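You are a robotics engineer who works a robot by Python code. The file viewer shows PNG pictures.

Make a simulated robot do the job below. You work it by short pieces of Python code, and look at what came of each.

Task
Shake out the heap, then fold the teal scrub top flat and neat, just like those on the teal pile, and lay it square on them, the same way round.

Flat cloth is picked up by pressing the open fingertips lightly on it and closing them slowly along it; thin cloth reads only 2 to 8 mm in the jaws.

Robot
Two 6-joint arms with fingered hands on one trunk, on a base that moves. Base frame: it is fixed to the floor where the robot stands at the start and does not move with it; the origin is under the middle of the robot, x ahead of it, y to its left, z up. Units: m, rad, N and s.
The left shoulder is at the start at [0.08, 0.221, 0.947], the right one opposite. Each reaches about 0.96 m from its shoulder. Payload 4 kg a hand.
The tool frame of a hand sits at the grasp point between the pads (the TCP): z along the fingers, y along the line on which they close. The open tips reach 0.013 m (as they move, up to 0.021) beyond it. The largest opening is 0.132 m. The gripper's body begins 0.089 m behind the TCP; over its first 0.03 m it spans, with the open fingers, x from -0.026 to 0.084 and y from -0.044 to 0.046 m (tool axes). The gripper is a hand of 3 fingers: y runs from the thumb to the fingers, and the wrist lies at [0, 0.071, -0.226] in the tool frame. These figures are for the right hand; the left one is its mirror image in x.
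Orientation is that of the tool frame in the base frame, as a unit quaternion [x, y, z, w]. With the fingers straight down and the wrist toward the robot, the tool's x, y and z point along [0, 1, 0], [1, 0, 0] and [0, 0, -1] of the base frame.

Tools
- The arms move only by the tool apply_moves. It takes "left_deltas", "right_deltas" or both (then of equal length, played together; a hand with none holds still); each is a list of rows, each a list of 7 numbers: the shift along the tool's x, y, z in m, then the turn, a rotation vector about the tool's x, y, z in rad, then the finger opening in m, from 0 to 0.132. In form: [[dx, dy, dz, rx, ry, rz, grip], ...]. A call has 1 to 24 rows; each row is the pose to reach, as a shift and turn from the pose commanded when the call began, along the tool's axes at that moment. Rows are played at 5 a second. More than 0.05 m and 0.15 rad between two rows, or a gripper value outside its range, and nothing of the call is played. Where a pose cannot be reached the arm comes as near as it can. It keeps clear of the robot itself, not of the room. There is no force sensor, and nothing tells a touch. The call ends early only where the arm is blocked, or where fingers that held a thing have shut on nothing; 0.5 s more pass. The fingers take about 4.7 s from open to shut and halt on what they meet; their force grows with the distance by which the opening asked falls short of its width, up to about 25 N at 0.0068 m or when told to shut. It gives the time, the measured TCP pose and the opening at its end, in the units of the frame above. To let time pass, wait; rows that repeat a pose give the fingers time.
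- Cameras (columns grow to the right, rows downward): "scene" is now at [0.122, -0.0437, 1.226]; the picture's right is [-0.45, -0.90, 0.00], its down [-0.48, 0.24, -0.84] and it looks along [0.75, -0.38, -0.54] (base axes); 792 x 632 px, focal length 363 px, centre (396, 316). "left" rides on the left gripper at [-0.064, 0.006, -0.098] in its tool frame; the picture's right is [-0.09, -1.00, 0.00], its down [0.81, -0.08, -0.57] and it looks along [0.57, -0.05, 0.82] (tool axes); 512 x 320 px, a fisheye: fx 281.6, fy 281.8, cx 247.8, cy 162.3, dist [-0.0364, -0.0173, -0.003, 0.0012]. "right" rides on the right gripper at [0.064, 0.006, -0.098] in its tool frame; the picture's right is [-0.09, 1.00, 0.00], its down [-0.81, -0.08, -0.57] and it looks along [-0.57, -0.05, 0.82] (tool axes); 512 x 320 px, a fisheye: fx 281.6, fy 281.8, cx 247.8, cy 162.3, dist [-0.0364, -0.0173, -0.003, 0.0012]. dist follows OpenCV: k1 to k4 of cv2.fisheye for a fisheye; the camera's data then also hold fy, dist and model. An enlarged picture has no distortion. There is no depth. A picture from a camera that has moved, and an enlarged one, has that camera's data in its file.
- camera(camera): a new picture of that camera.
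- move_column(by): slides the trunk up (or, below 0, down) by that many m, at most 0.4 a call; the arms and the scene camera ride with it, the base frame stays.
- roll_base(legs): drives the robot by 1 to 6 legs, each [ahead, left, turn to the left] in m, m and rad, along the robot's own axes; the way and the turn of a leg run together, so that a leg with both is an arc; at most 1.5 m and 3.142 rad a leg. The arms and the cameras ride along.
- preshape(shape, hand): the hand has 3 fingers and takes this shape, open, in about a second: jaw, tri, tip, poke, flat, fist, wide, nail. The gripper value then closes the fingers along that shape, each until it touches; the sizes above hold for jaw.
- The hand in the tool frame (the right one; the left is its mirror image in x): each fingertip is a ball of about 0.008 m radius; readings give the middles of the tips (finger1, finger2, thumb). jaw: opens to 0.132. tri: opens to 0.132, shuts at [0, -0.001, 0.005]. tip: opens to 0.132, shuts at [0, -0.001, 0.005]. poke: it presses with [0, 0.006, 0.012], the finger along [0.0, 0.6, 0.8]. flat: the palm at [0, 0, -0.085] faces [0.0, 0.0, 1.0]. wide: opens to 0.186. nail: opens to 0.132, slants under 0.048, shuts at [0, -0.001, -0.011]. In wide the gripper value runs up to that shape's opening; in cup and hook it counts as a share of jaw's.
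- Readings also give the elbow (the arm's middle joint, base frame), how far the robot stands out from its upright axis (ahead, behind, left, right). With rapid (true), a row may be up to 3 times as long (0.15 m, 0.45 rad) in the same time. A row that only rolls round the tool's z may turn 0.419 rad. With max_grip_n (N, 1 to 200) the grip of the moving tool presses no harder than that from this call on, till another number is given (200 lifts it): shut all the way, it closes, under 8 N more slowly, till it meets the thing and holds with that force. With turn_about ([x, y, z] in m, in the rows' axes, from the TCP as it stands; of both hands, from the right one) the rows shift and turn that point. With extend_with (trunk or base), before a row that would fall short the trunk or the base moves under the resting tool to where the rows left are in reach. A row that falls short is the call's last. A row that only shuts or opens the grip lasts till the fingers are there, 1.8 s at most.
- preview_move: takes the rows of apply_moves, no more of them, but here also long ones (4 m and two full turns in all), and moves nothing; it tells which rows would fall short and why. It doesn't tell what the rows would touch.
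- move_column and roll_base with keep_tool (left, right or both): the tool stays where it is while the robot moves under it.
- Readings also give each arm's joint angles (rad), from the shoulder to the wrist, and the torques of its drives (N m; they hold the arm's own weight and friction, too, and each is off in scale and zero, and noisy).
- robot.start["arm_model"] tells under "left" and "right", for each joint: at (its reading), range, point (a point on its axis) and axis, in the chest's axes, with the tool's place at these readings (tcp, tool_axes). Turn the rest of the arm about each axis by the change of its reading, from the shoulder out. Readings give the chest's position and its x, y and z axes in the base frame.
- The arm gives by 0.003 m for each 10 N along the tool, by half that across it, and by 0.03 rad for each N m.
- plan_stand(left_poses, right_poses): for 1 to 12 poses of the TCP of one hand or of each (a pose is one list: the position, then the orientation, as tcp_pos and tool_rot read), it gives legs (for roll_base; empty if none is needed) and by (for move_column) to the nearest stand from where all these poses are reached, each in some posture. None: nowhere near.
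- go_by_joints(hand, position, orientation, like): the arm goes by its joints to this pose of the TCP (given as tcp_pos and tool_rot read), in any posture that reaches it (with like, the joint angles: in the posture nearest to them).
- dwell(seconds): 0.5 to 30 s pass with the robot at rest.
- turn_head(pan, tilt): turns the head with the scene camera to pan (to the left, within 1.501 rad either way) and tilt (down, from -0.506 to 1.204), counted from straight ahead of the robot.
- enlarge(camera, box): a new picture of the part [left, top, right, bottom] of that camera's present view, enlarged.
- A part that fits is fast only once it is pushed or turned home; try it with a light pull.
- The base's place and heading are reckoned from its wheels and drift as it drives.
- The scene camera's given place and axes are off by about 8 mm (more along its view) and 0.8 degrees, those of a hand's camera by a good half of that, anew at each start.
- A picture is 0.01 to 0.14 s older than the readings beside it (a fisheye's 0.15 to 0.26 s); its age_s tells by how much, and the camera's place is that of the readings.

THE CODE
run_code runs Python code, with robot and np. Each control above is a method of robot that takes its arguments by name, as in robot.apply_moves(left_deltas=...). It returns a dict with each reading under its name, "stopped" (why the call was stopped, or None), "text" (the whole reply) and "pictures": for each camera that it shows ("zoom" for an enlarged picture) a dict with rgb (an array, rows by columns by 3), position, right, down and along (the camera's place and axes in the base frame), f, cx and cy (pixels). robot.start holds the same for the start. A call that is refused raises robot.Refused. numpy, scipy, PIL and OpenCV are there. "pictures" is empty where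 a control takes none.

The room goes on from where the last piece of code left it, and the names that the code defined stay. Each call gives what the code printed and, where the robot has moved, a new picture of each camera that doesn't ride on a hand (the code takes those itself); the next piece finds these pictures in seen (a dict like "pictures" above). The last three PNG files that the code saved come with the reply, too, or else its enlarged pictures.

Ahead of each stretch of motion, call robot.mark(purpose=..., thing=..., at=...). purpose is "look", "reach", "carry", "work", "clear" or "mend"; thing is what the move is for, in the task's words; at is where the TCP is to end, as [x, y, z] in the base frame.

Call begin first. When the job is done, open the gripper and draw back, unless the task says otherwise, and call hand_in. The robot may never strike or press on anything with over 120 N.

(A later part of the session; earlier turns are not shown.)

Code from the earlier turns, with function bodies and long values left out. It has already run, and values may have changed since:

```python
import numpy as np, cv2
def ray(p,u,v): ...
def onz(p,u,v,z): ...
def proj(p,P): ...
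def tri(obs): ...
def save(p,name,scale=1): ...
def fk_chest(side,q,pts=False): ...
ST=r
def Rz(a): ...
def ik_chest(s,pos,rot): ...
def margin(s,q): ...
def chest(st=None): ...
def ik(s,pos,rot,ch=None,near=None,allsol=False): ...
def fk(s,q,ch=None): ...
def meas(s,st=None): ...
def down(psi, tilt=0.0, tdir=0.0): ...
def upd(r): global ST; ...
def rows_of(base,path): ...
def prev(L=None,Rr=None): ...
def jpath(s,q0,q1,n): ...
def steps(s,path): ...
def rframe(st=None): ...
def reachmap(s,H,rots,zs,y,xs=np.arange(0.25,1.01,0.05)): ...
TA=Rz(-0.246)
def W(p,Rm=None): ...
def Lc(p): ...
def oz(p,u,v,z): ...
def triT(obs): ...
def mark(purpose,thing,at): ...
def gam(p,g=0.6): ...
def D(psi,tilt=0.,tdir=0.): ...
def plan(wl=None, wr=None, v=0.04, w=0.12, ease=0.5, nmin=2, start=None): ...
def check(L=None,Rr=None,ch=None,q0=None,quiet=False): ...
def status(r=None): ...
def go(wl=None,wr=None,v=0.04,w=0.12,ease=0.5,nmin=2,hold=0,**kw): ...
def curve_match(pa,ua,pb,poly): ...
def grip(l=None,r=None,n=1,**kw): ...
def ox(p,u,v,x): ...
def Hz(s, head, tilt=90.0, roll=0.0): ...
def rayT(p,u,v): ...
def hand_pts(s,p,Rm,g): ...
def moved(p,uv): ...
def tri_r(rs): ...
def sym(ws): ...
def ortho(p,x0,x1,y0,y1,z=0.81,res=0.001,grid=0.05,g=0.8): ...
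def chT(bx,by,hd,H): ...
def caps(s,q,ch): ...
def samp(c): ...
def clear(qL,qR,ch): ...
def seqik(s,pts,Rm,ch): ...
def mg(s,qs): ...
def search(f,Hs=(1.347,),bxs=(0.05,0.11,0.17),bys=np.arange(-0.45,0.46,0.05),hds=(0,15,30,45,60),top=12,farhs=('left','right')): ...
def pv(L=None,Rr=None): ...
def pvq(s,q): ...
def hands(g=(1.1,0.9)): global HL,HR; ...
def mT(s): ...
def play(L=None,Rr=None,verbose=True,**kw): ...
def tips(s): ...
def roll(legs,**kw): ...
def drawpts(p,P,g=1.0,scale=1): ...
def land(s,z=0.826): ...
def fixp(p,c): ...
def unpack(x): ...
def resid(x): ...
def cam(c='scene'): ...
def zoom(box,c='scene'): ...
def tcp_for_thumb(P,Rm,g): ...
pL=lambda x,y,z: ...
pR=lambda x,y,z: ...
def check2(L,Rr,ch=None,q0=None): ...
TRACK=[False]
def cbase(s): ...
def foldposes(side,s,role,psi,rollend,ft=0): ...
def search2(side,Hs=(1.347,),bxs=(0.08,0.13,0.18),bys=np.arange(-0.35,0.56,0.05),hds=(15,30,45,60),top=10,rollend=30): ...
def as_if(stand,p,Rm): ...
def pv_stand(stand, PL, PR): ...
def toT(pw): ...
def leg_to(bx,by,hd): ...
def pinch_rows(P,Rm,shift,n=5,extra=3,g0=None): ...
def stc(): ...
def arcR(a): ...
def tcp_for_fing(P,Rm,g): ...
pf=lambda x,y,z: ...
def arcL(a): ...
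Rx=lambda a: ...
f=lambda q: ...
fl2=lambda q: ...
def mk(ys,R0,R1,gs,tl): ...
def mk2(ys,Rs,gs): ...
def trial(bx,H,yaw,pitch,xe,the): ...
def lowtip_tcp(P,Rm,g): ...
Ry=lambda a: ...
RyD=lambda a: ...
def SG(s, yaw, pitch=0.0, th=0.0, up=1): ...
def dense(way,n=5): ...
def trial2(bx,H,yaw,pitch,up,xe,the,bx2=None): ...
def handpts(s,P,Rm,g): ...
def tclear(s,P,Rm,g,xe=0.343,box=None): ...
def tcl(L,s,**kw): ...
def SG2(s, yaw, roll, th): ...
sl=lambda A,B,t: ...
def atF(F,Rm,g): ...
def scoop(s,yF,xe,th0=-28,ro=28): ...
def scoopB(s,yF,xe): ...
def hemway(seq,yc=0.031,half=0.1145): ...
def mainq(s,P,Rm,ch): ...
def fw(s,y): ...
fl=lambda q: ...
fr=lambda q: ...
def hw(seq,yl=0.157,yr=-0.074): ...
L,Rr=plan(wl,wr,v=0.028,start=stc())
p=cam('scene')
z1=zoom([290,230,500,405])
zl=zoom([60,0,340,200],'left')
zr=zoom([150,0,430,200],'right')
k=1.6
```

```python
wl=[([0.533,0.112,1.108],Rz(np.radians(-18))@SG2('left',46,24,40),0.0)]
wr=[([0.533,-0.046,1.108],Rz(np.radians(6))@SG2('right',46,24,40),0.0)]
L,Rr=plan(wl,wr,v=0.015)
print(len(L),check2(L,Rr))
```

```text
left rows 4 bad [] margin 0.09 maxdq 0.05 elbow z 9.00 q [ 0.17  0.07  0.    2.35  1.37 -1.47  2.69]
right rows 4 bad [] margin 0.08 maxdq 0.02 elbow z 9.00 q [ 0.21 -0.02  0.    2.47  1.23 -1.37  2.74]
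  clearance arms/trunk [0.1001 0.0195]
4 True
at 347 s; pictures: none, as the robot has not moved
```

```python
mark('mend','left flap of the teal scrub top',wl[-1][0])
play(L,Rr);TRACK[0]=True
zl=zoom([60,0,340,200],'left');zr=zoom([150,0,430,200],'right')
save(np.hstack([gam(zl,0.8),gam(zr,0.65)]),'zz.png',1.6)
z1=zoom([290,230,500,405]);save(gam(z1,0.7),'z1.png',1.2)
```

```text
t 348.1 stopped None base [0.0843 0.0437] -0.005 chest z 1.3472
  left [0.5315 0.1122 1.1085] w 0.0 q [0.168, 0.066, 0.0, 2.368, 1.363, -1.478, 2.693]
  right [ 0.5318 -0.0459  1.1083] w 0.0 q [0.208, -0.028, 0.0, 2.48, 1.225, -1.379, 2.744]
  off left [-0.0015  0.0002  0.0005] low [1.088  1.0957 1.1013]
  off right [-0.0012  0.0001  0.0003] low [1.0893 1.0978 1.1001]
at 349 s; pictures: scene, zz.png, z1.png
```

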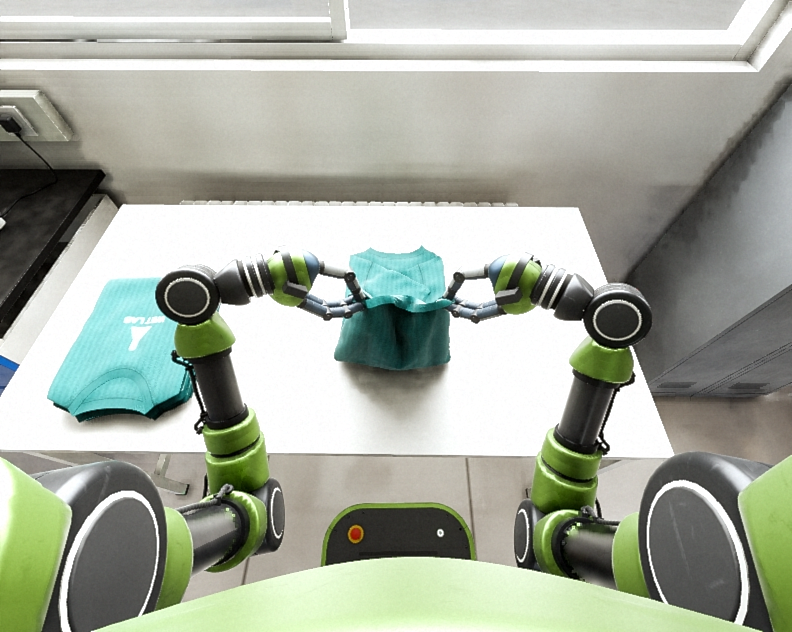

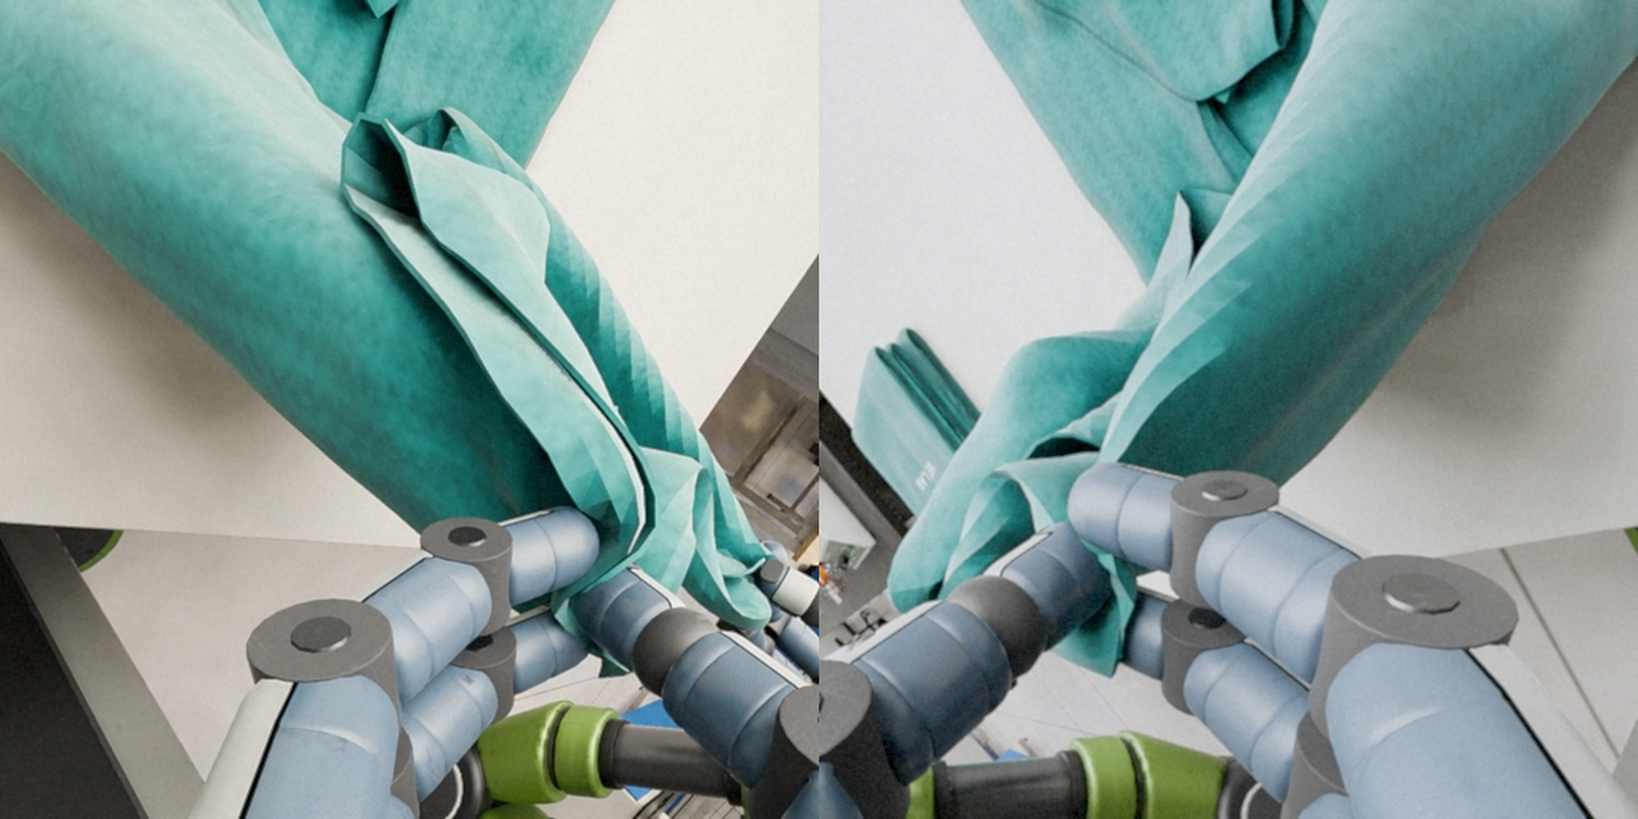

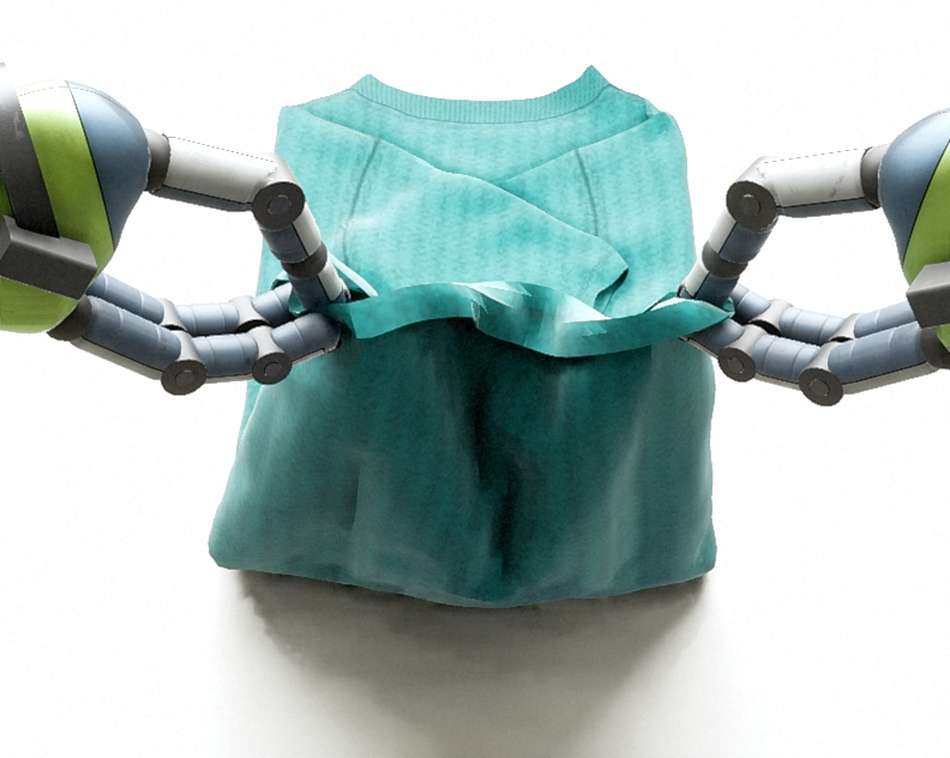

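```python
wl=[([0.527,0.157,1.06],SG2('left',48,24,40),0.0),([0.515,0.158,1.005],SG2('left',50,24,30),0.0)]
wr=[([0.527,-0.075,1.06],SG2('right',48,24,40),0.0),([0.515,-0.076,1.005],SG2('right',50,24,30),0.0)]
L,Rr=plan(wl,wr,v=0.025,start=stc())
assert check2(L,Rr)
mark('mend','hem half of the teal scrub top',[0.31,0.158,1.005])
play(L,Rr,verbose=False)
roll([leg_to(-0.12,0.04,0.)]);TRACK[0]=False
hands()
z1=zoom([290,170,500,380]);save(gam(z1,0.8),'z1.png',1.4)
```

```text
left rows 5 bad [] margin 0.16 maxdq 0.20 elbow z 9.00 q [ 0.33 -0.32  0.    2.31  1.5  -1.26  2.14]
right rows 5 bad [] margin 0.11 maxdq 0.20 elbow z 9.00 q [ 0.35 -0.32  0.    2.3   1.51 -1.28  2.14]
  clearance arms/trunk [ 0.1316 -0.012 ]
t 352.5 stopped None base [-0.1261  0.0362] 0.002 chest z 1.3472
  left [0.3077 0.1553 1.006 ] w 0.0 q [0.337, -0.33, 0.0, 2.313, 1.503, -1.265, 2.14]
  right [ 0.3088 -0.0789  1.0059] w 0.0 q [0.356, -0.323, 0.0, 2.311, 1.503, -1.285, 2.147]
at 353 s; pictures: scene, hands.png, z1.png
```

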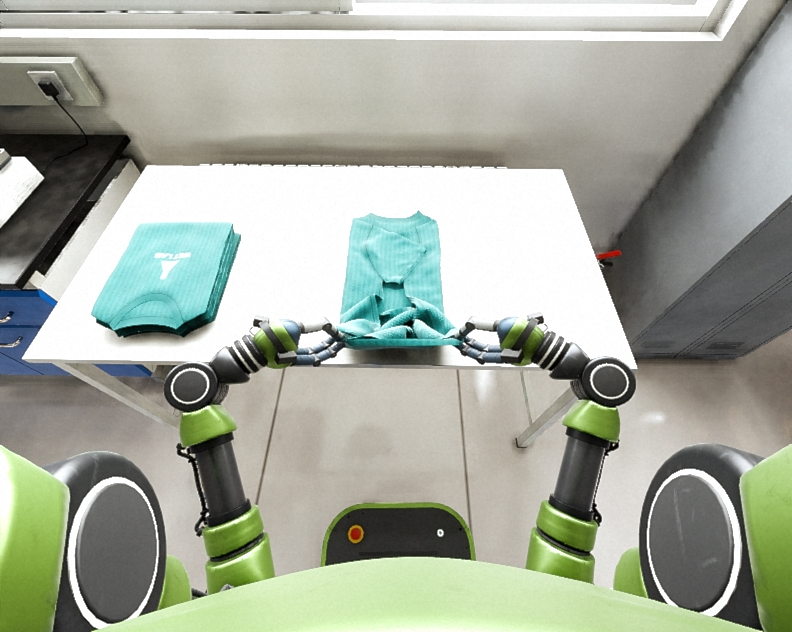

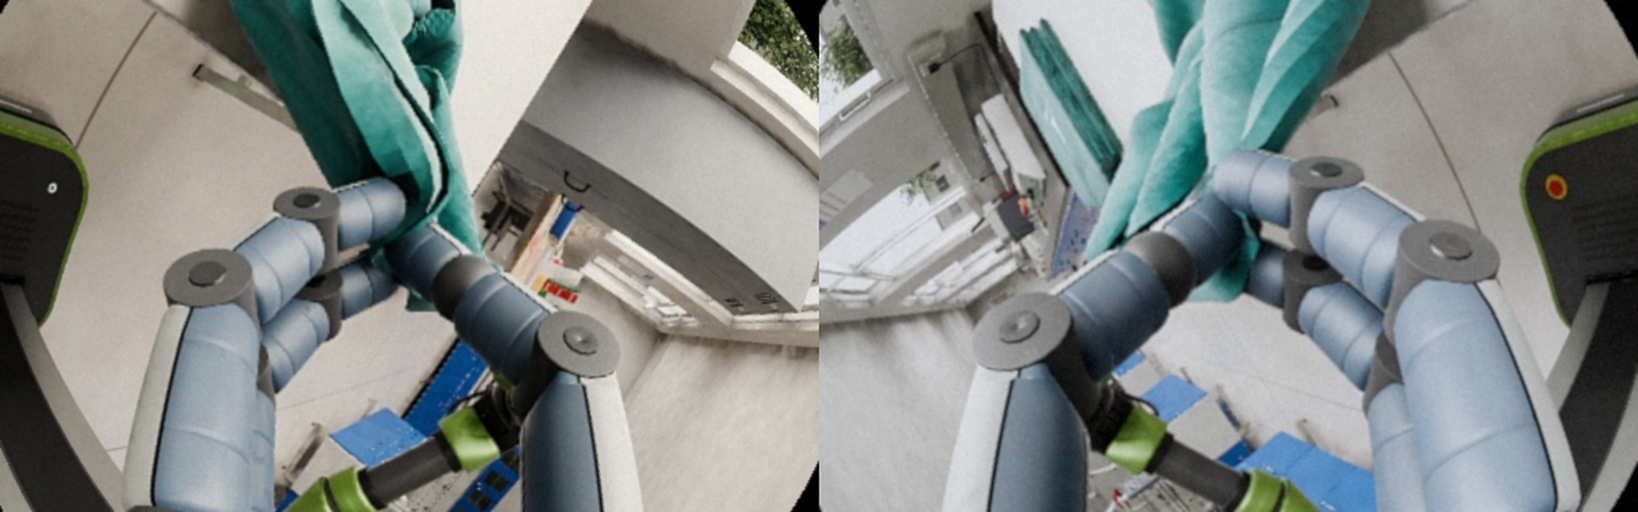

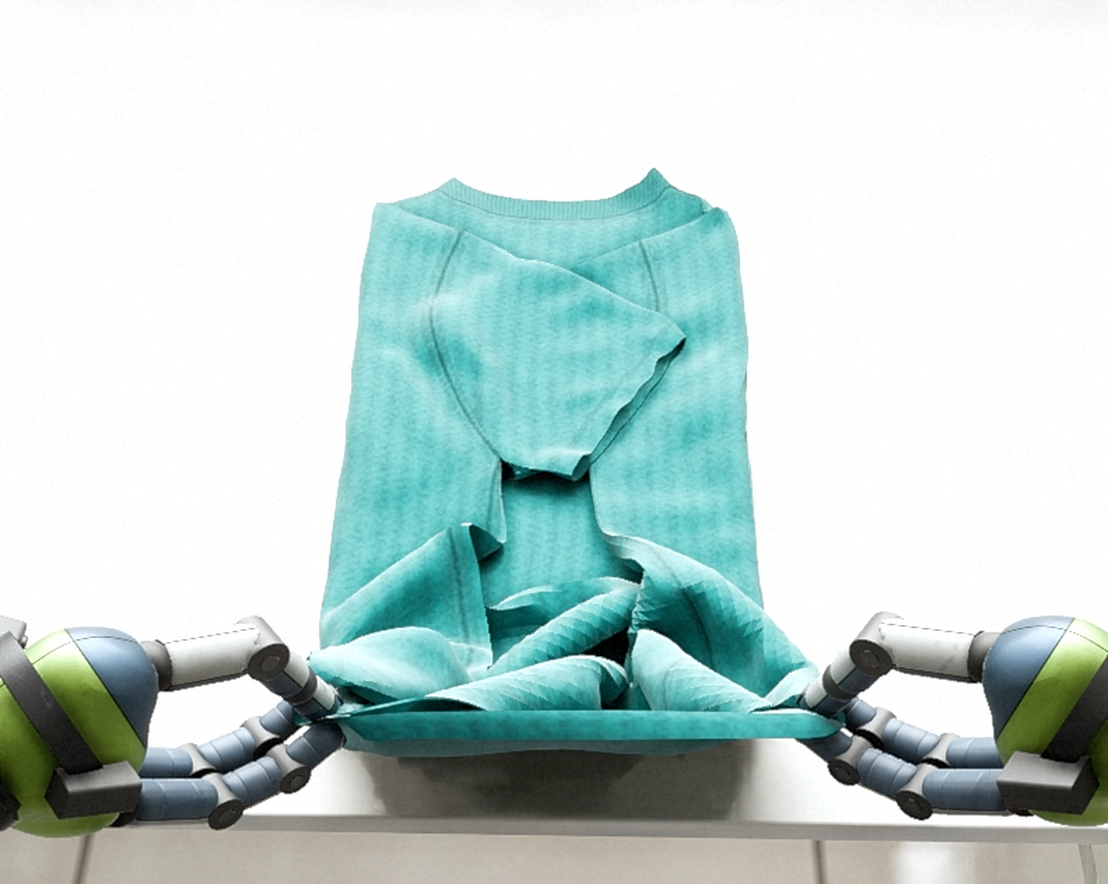

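```python
def hw2(seq,yl=0.158,yr=-0.080):
    wl=[([x,yl,z],SG2('left',ya,ro,th),0.0) for x,z,th,ro,ya in seq]
    wr=[([x,yr,z],SG2('right',ya,ro,th),0.0) for x,z,th,ro,ya in seq]
    return wl,wr
wl,wr=hw2([(0.275,0.93,18,24,48),(0.258,0.85,0,24,46),(0.262,0.78,-15,26,45),(0.28,0.73,-25,28,45)])
L,Rr=plan(wl,wr,v=0.025)
print(len(L),check2(L,Rr),tcl(L,'left'),tcl(Rr,'right'))
```

```text
left rows 12 bad [] margin 0.03 maxdq 0.23 elbow z 9.00 q [ 0.38 -0.05  0.    0.69  1.95 -1.97 -0.08]
right rows 12 bad [] margin 0.03 maxdq 0.23 elbow z 9.00 q [ 0.39 -0.06  0.    0.69  1.94 -1.98 -0.07]
  clearance arms/trunk [ 0.1535 -0.0547]
12 False ((0.0628, 12), 8) ((0.0628, 8), 8)
at 353 s; pictures: none, as the robot has not moved
```

```python
for ya in (30,36,42):
    wl,wr=hw2([(0.295,0.93,18,24,(ya+50)/2),(0.285,0.85,3,24,ya),(0.285,0.79,-8,24,ya),(0.29,0.75,-15,24,ya)])
    L,Rr=plan(wl,wr,v=0.025)
    print(ya,len(L),check2(L,Rr),tcl(L,'left'),tcl(Rr,'right'))
```

```text
left rows 11 bad [] margin 0.22 maxdq 0.29 elbow z 9.00 q [ 0.18 -0.18  0.    0.85  2.34 -1.78 -0.04]
right rows 11 bad [] margin 0.22 maxdq 0.29 elbow z 9.00 q [ 0.2  -0.18  0.    0.85  2.34 -1.79 -0.03]
  clearance arms/trunk [ 0.1643 -0.0369]
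30 11 False ((0.0394, 12), 7) ((0.0394, 8), 7)
left rows 11 bad [] margin 0.21 maxdq 0.26 elbow z 9.00 q [ 0.28 -0.18  0.    0.91  2.21 -1.79  0.1 ]
right rows 11 bad [] margin 0.21 maxdq 0.26 elbow z 9.00 q [ 0.29 -0.19  0.    0.92  2.2  -1.8   0.1 ]
  clearance arms/trunk [ 0.1687 -0.0391]
36 11 False ((0.0386, 12), 7) ((0.0386, 8), 7)
left rows 11 bad [] margin 0.19 maxdq 0.23 elbow z 9.00 q [ 0.34 -0.18  0.    0.96  2.1  -1.82  0.22]
right rows 11 bad [] margin 0.19 maxdq 0.22 elbow z 9.00 q [ 0.36 -0.18  0.    0.96  2.09 -1.82  0.22]
  clearance arms/trunk [ 0.173  -0.0395]
42 11 False ((0.0379, 12), 7) ((0.0379, 8), 7)
at 353 s; pictures: none, as the robot has not moved
```

```python
wl,wr=hw2([(0.302,0.93,18,22,46),(0.296,0.85,3,20,42),(0.294,0.79,-8,20,40),(0.296,0.76,-13,22,40)])
L,Rr=plan(wl,wr,v=0.025)
print(len(L),check2(L,Rr),tcl(L,'left'),tcl(Rr,'right'))
r_=robot.preview_move(left_deltas=rows_of(meas('left'),L),right_deltas=rows_of(meas('right'),Rr));print(r_['text'][:600])
```

```text
left rows 11 bad [] margin 0.24 maxdq 0.22 elbow z 9.00 q [ 0.31 -0.2   0.    1.01  2.17 -1.77  0.26]
right rows 11 bad [] margin 0.23 maxdq 0.22 elbow z 9.00 q [ 0.33 -0.2   0.    1.01  2.16 -1.77  0.27]
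  clearance arms/trunk [ 0.1722 -0.034 ]
11 False ((0.0285, 12), 7) ((0.0285, 8), 7)
left hand would fall short: row 2, 3, 4, 5, 6, 7, 8, 9, 10, 11 (row 2: the arm would meet the robot's body; short by 0.004 m and 0.017 rad; another posture of the arm reaches the last pose; with extend_with the robot looks for a place from which the rows are in reach)
right hand would fall short: row 3, 4, 5, 6, 7, 8, 9, 10, 11 (row 3: the arm would meet the robot's body; short by 0.025 m and 0.087 rad; another posture of the arm reaches the last pose; with extend_with the robot looks for a place from which the rows are in reach)
left fingertips at the last pose, as now bent (base frame): [[0.
at 353 s; pictures: scene
```

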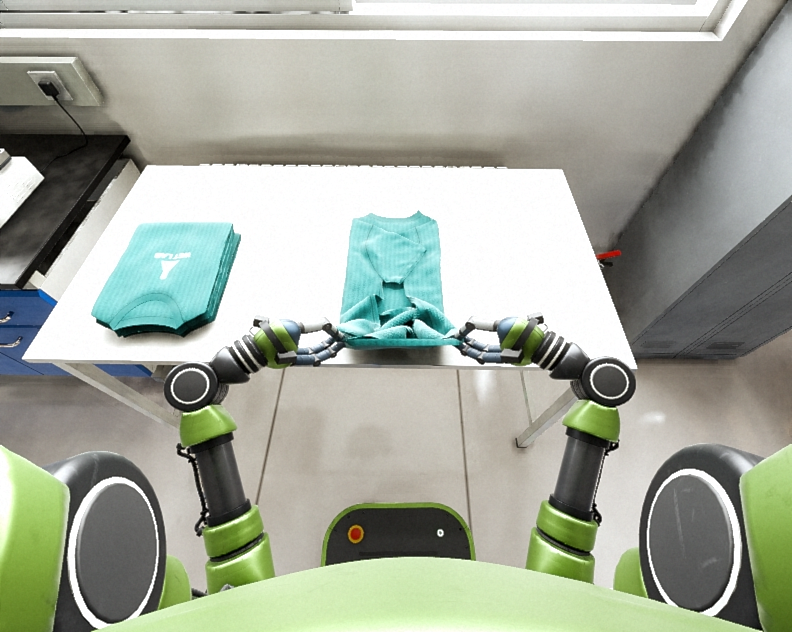

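```python
roll([[-0.06,0,0]])
wl,wr=hw2([(0.262,0.93,20,22,48),(0.268,0.85,4,22,46),(0.276,0.78,-10,24,45),(0.29,0.73,-20,26,45)])
L,Rr=plan(wl,wr,v=0.028)
ok=check2(L,Rr);print(len(L),ok,tcl(L,'left'),tcl(Rr,'right'))
r_=robot.preview_move(left_deltas=rows_of(meas('left'),L),right_deltas=rows_of(meas('right'),Rr));print(r_['text'][:300])
if ok and 'fall short' not in r_['text']:
    mark('mend','hem half of the teal scrub top',wl[-1][0])
    play(L,Rr)
    hands()
    z1=zoom([290,170,500,400]);save(gam(z1,0.8),'z1.png',1.4)
```

```text
t 354.8 stopped None base [-0.1858  0.041 ] 0.005 chest z 1.3472
  left [0.2488 0.1548 1.0051] w 0.0 q [0.337, -0.33, 0.0, 2.311, 1.503, -1.265, 2.14]
  right [ 0.2499 -0.0791  1.005 ] w 0.0 q [0.356, -0.323, 0.0, 2.311, 1.503, -1.285, 2.147]
left rows 11 bad [] margin 0.11 maxdq 0.30 elbow z 9.00 q [ 0.28  0.12  0.    0.51  2.04 -1.89 -0.01]
right rows 11 bad [] margin 0.11 maxdq 0.30 elbow z 9.00 q [ 0.29  0.12  0.    0.52  2.03 -1.9  -0.01]
  clearance arms/trunk [ 0.1746 -0.0208]
11 True ((0.0497, 12), 7) ((0.0497, 8), 7)
every row is in reach
left fingertips at the last pose, as now bent (base frame): [[0.313, -0.322, 0.73], [0.295, -0.334, 0.719], [0.299, -0.331, 0.734]]
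right fingertips at the last pose, as now bent (base frame): [[0.252, -0.565, 0.731], [0.241, -0.546, 0.721], [0.243, -0.552, 0.733]]
t 358.2 stopped None base [-0.1859  0.0411] 0.005 chest z 1.3472
  left [0.2903 0.158  0.7298] w 0.0 q [0.286, 0.112, 0.0, 0.531, 2.037, -1.887, 0.0]
  right [ 0.2901 -0.0798  0.7297] w 0.0 q [0.297, 0.108, 0.0, 0.531, 2.033, -1.892, -0.003]
  off left [ 0.0003  0.     -0.0002] low [0.7235 0.7109 0.7256]
  off right [ 0.0001  0.0002 -0.0003] low [0.724  0.7118 0.7234]
at 358 s; pictures: scene, hands.png, z1.png
```

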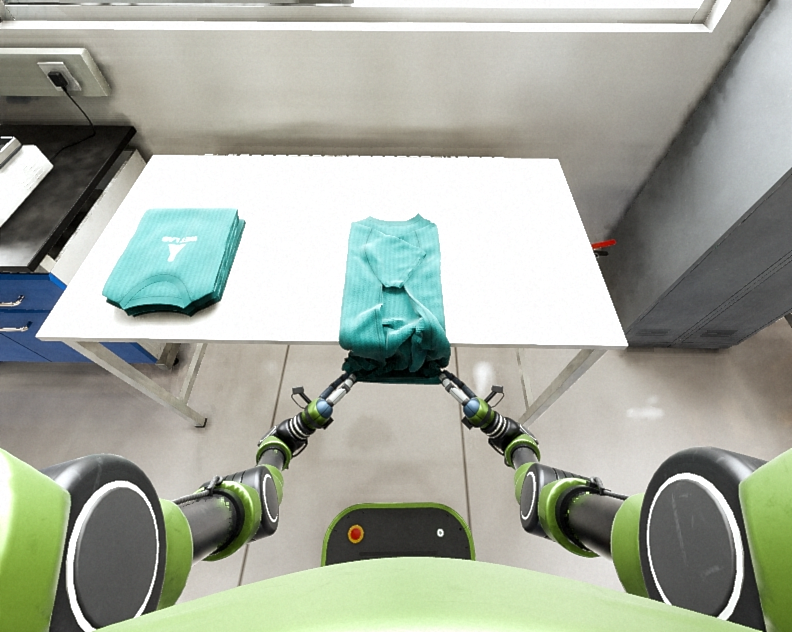

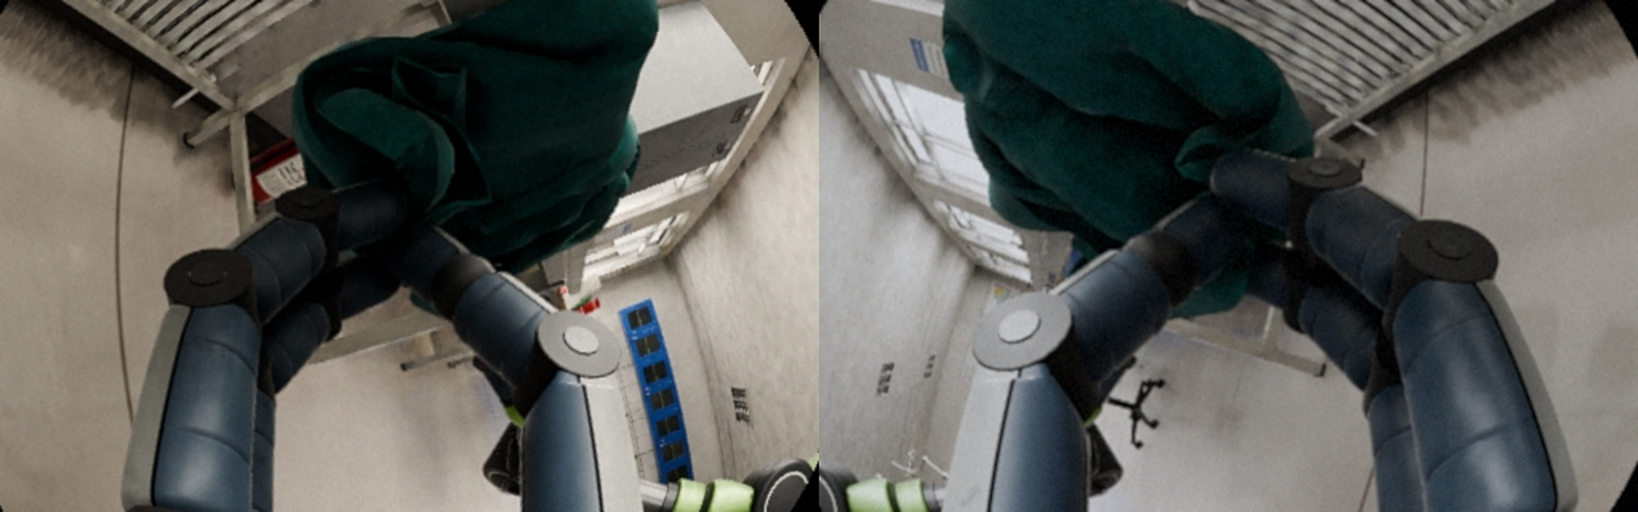

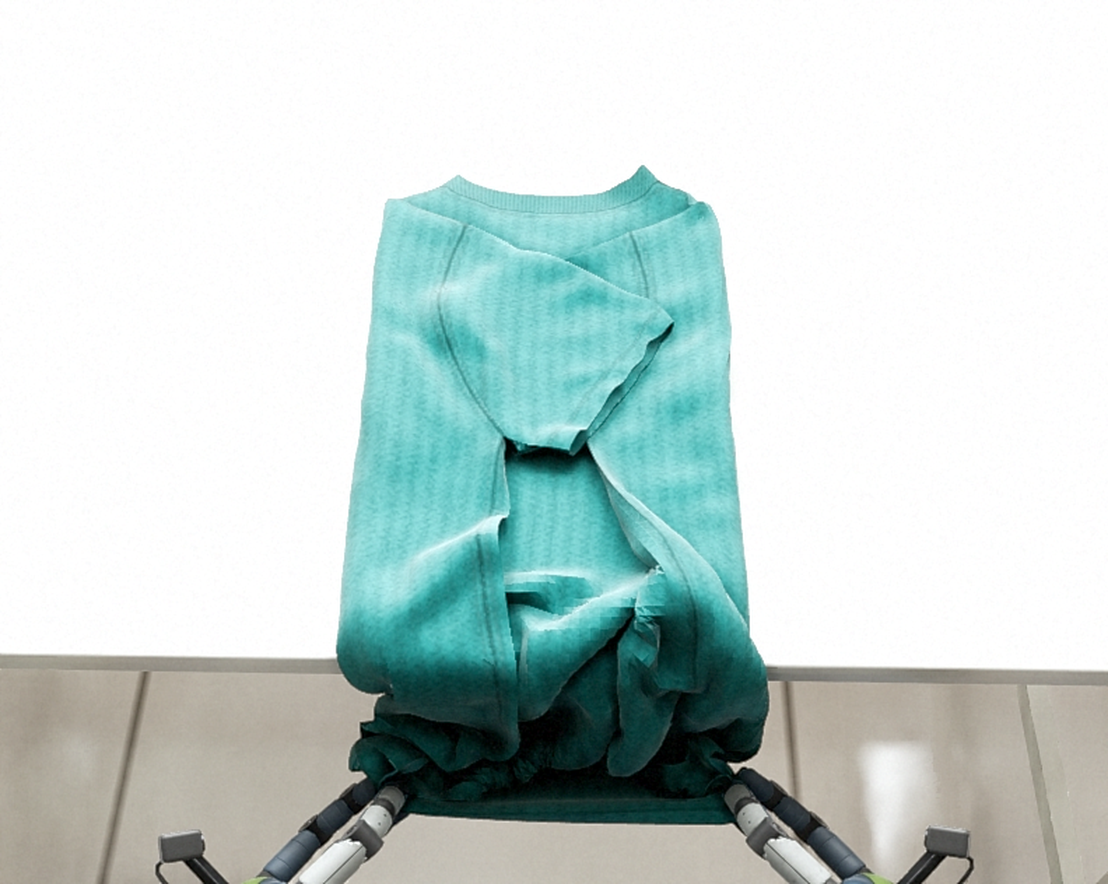

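```python
S=stc();pl,pr=Lc(S['left'][0]),Lc(S['right'][0]);Rl,Rr0=TA.T@S['left'][1],TA.T@S['right'][1]
mark('clear','hem of the teal scrub top',[0.275,0.21,0.78])
grip(l=0.03,r=0.03)
wl=[([0.275,0.185,0.738],Rl,0.04),([0.268,0.205,0.76],SG2('left',45,22,-12),0.04)]
wr=[([0.275,-0.107,0.738],Rr0,0.04),([0.268,-0.127,0.76],SG2('right',45,22,-12),0.04)]
L,Rr=plan(wl,wr,v=0.02,start=S)
assert check2(L,Rr)
play(L,Rr);TRACK[0]=False
hands((0.7,0.6))
z1=zoom([290,200,500,420]);save(gam(z1,0.6),'z1.png',1.4)
```

```text
t 359.9 stopped None base [-0.1859  0.0411] 0.005 chest z 1.3472
  left [0.2903 0.158  0.7298] w 0.032 q [0.286, 0.11, 0.0, 0.532, 2.035, -1.887, 0.002]
  right [ 0.2901 -0.0798  0.7298] w 0.0308 q [0.297, 0.106, 0.0, 0.534, 2.033, -1.89, -0.002]
left rows 4 bad [] margin 0.08 maxdq 0.20 elbow z 9.00 q [ 0.49 -0.07  0.    0.94  2.01 -1.87  0.43]
right rows 4 bad [] margin 0.07 maxdq 0.20 elbow z 9.00 q [ 0.5  -0.07  0.    0.94  2.01 -1.87  0.43]
  clearance arms/trunk [0.198  0.0213]
t 361.3 stopped None base [-0.1859  0.0411] 0.005 chest z 1.3472
  left [0.2673 0.2048 0.7598] w 0.0406 q [0.496, -0.07, 0.0, 0.939, 2.007, -1.873, 0.433]
  right [ 0.2675 -0.1272  0.7607] w 0.039 q [0.513, -0.079, 0.0, 0.958, 2.004, -1.869, 0.45]
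  off left [-0.0007 -0.0002 -0.0002] low [0.7306 0.7217 0.7773]
  off right [-0.0005 -0.0002  0.0007] low [0.732  0.722  0.7788]
at 362 s; pictures: scene, hands.png, z1.png
```

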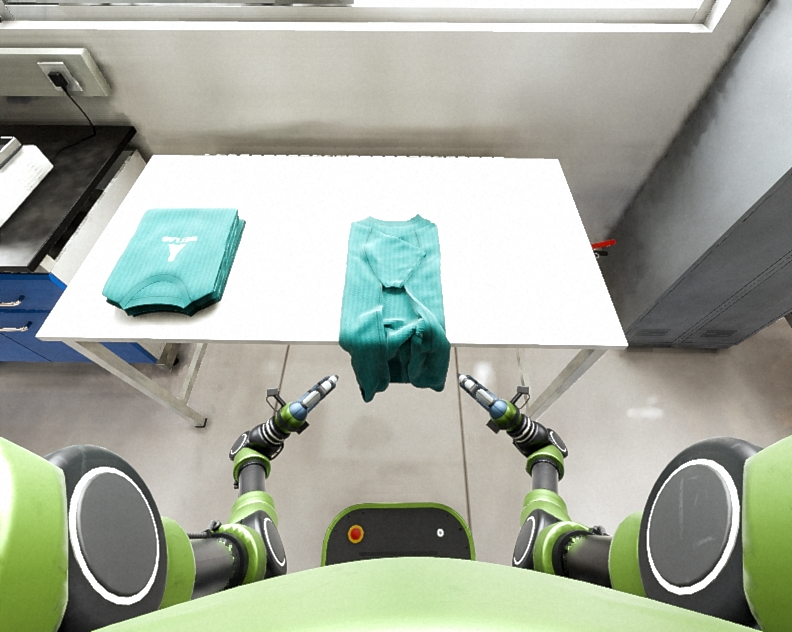

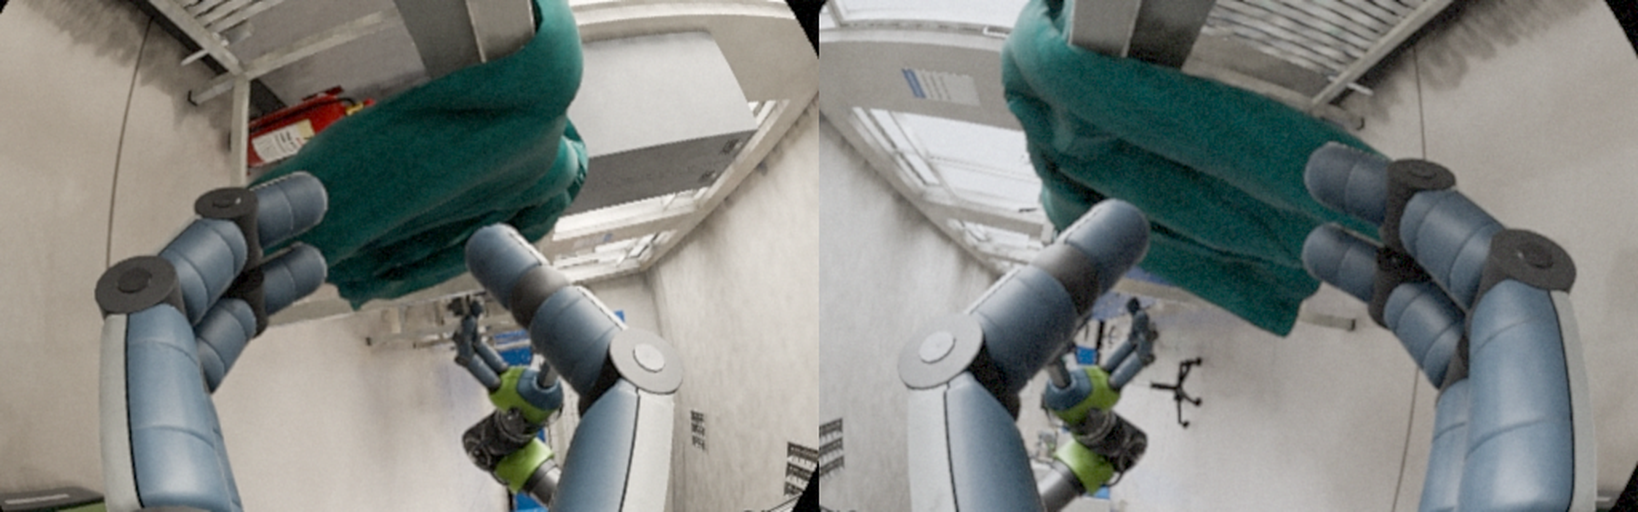

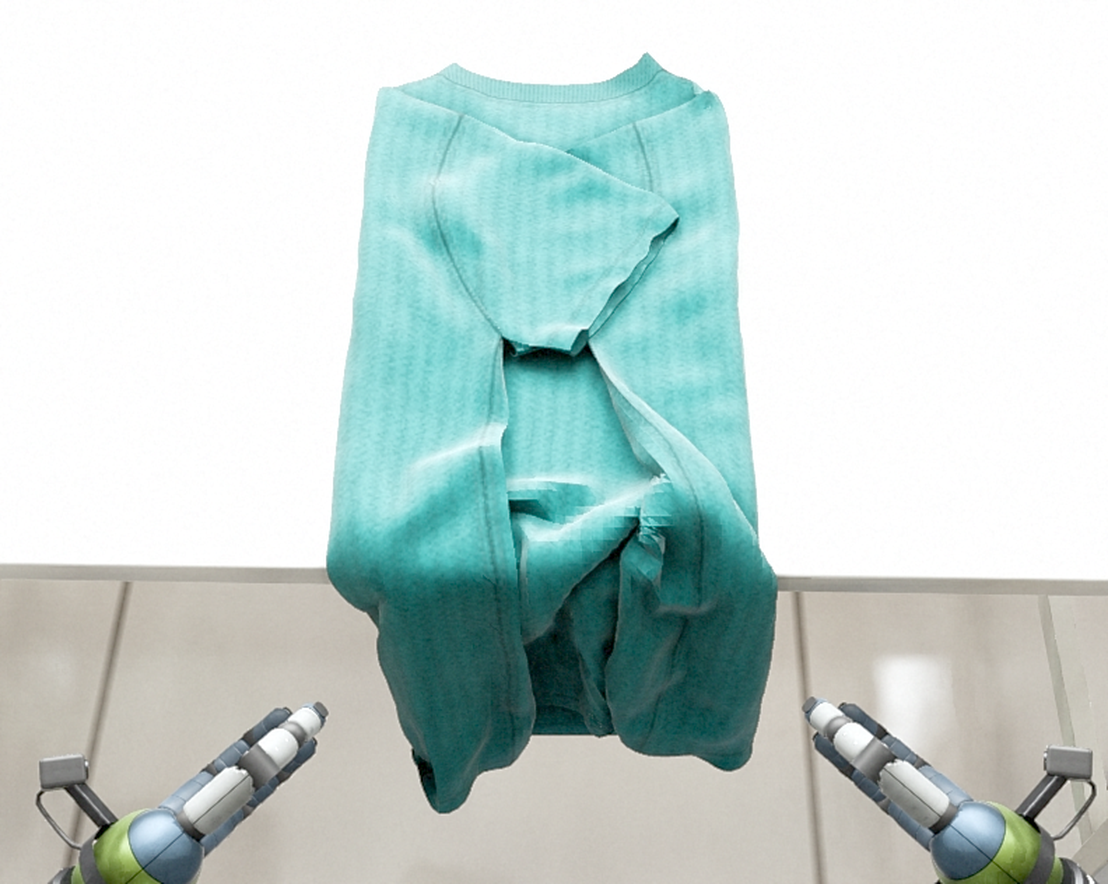

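```python
z1=zoom([330,285,460,410]);save(gam(z1,0.55),'z1.png',1.7)
zl=zoom([140,0,400,230],'left');zr=zoom([100,0,360,230],'right')
save(np.hstack([np.rot90(gam(zl,0.45),1),np.rot90(gam(zr,0.45),-1)]),'zz.png',1.6)
```

```text
at 363 s; pictures: z1.png, zz.png
```

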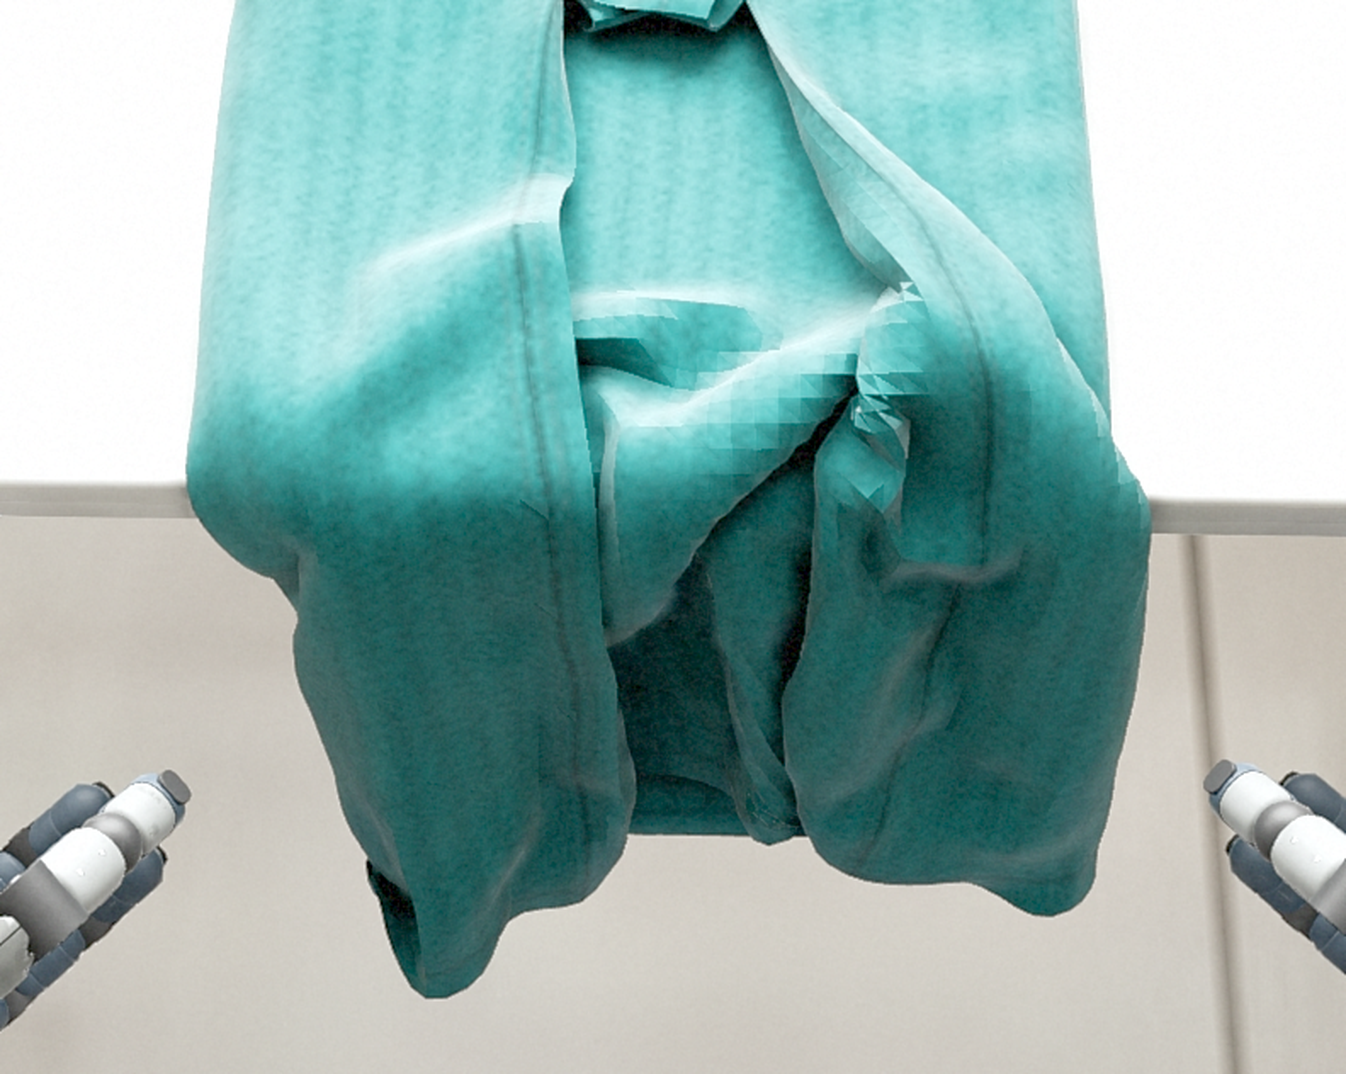

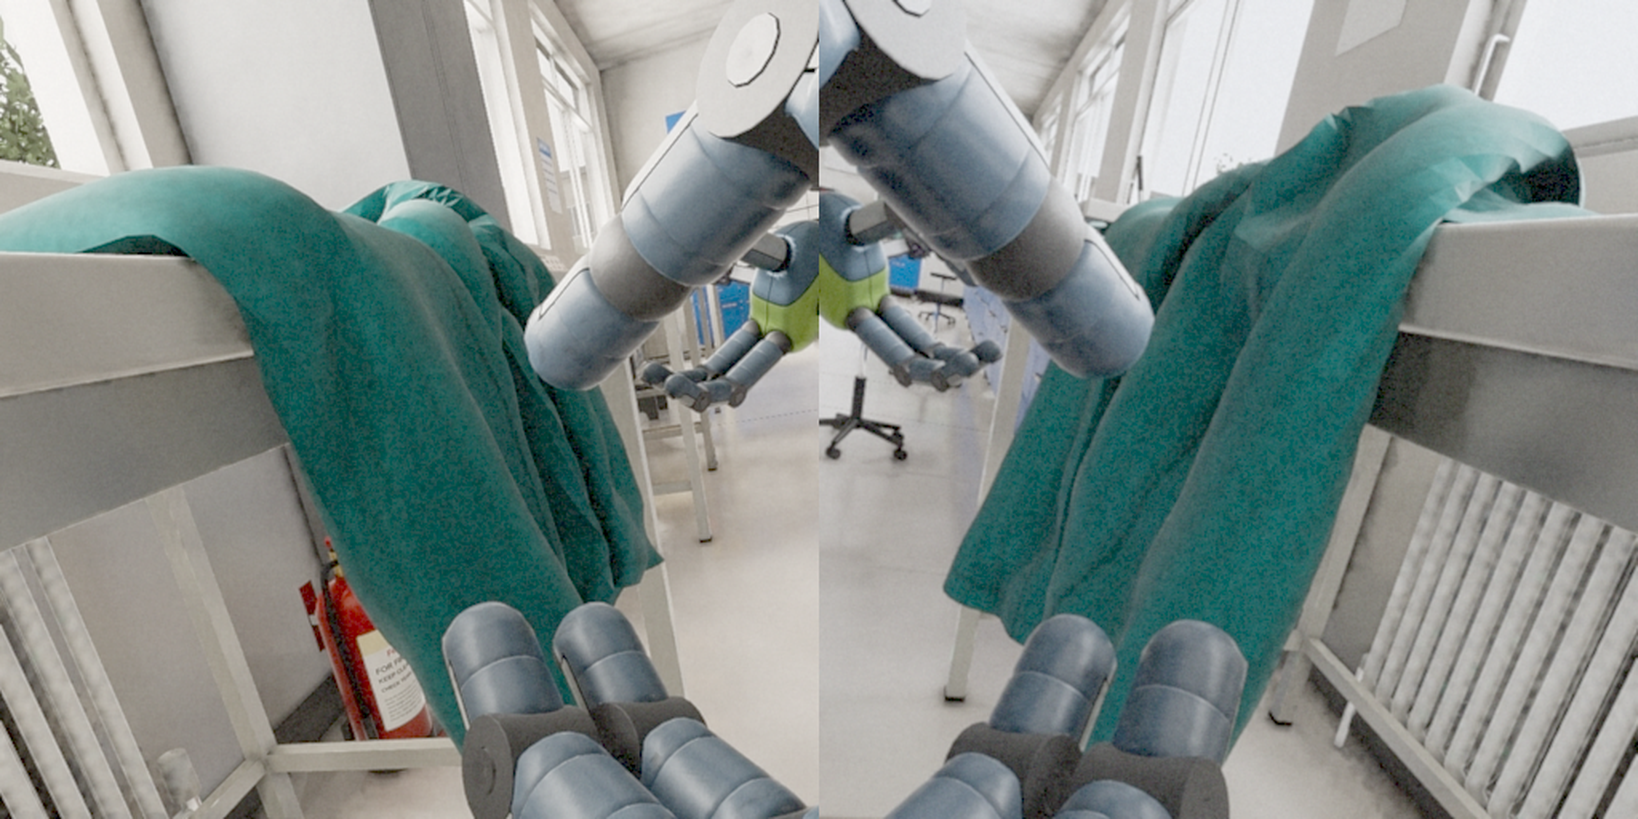

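```python
st=(0.10,0.04,0.)
RLp=Rx(-18)@D(98,0,0);RRp=Rx(18)@D(-98,0,0);g=0.03
al=toT(as_if(st,[0.65,0.135,0.92],RLp));ar=toT(as_if(st,[0.65,-0.05,0.92],RRp))
print(al[0],ar[0])
RLg=SG2('left',45,22,-12);RRg=SG2('right',45,22,-12)
wl=[([0.268,0.205,0.84],sl(RLg,al[1],0.3),0.036),([0.295,0.185,0.91],sl(RLg,al[1],0.7),0.032),(al[0],al[1],g)]
wr=[([0.268,-0.127,0.84],sl(RRg,ar[1],0.3),0.036),([0.295,-0.105,0.91],sl(RRg,ar[1],0.7),0.032),(ar[0],ar[1],g)]
L,Rr=plan(wl,wr,v=0.035)
ok=check2(L,Rr);print(len(L),ok,tcl(L,'left'),tcl(Rr,'right'))
assert ok
mark('mend','bunched hem half of the teal scrub top',[0.65,0.135,0.92])
play(L,Rr,verbose=False)
roll([leg_to(*st)])
hands();p=cam('scene')
save(ortho(p,0.25,0.95,-0.2,0.32,z=0.83,res=0.0008),'o.png')
```

```text
[0.3636 0.1388 0.92  ] [ 0.3645 -0.0462  0.92  ]
left rows 11 bad [] margin 0.21 maxdq 0.21 elbow z 9.00 q [ 0.03  0.27  0.    1.76  1.03 -1.74  2.05]
right rows 11 bad [] margin 0.21 maxdq 0.21 elbow z 9.00 q [ 0.01  0.27  0.    1.76  1.03 -1.73  2.06]
  clearance arms/trunk [ 0.1024 -0.012 ]
11 True ((0.0535, 12), 2) ((0.0534, 8), 2)
t 367.7 stopped None base [0.1003 0.0381] 0.003 chest z 1.3472
  left [0.6508 0.1352 0.9197] w 0.0312 q [0.031, 0.258, 0.0, 1.782, 1.038, -1.751, 2.059]
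  right [ 0.6507 -0.0505  0.9192] w 0.0289 q [0.009, 0.255, 0.0, 1.785, 1.028, -1.733, 2.066]
at 368 s; pictures: scene, hands.png, o.png
```

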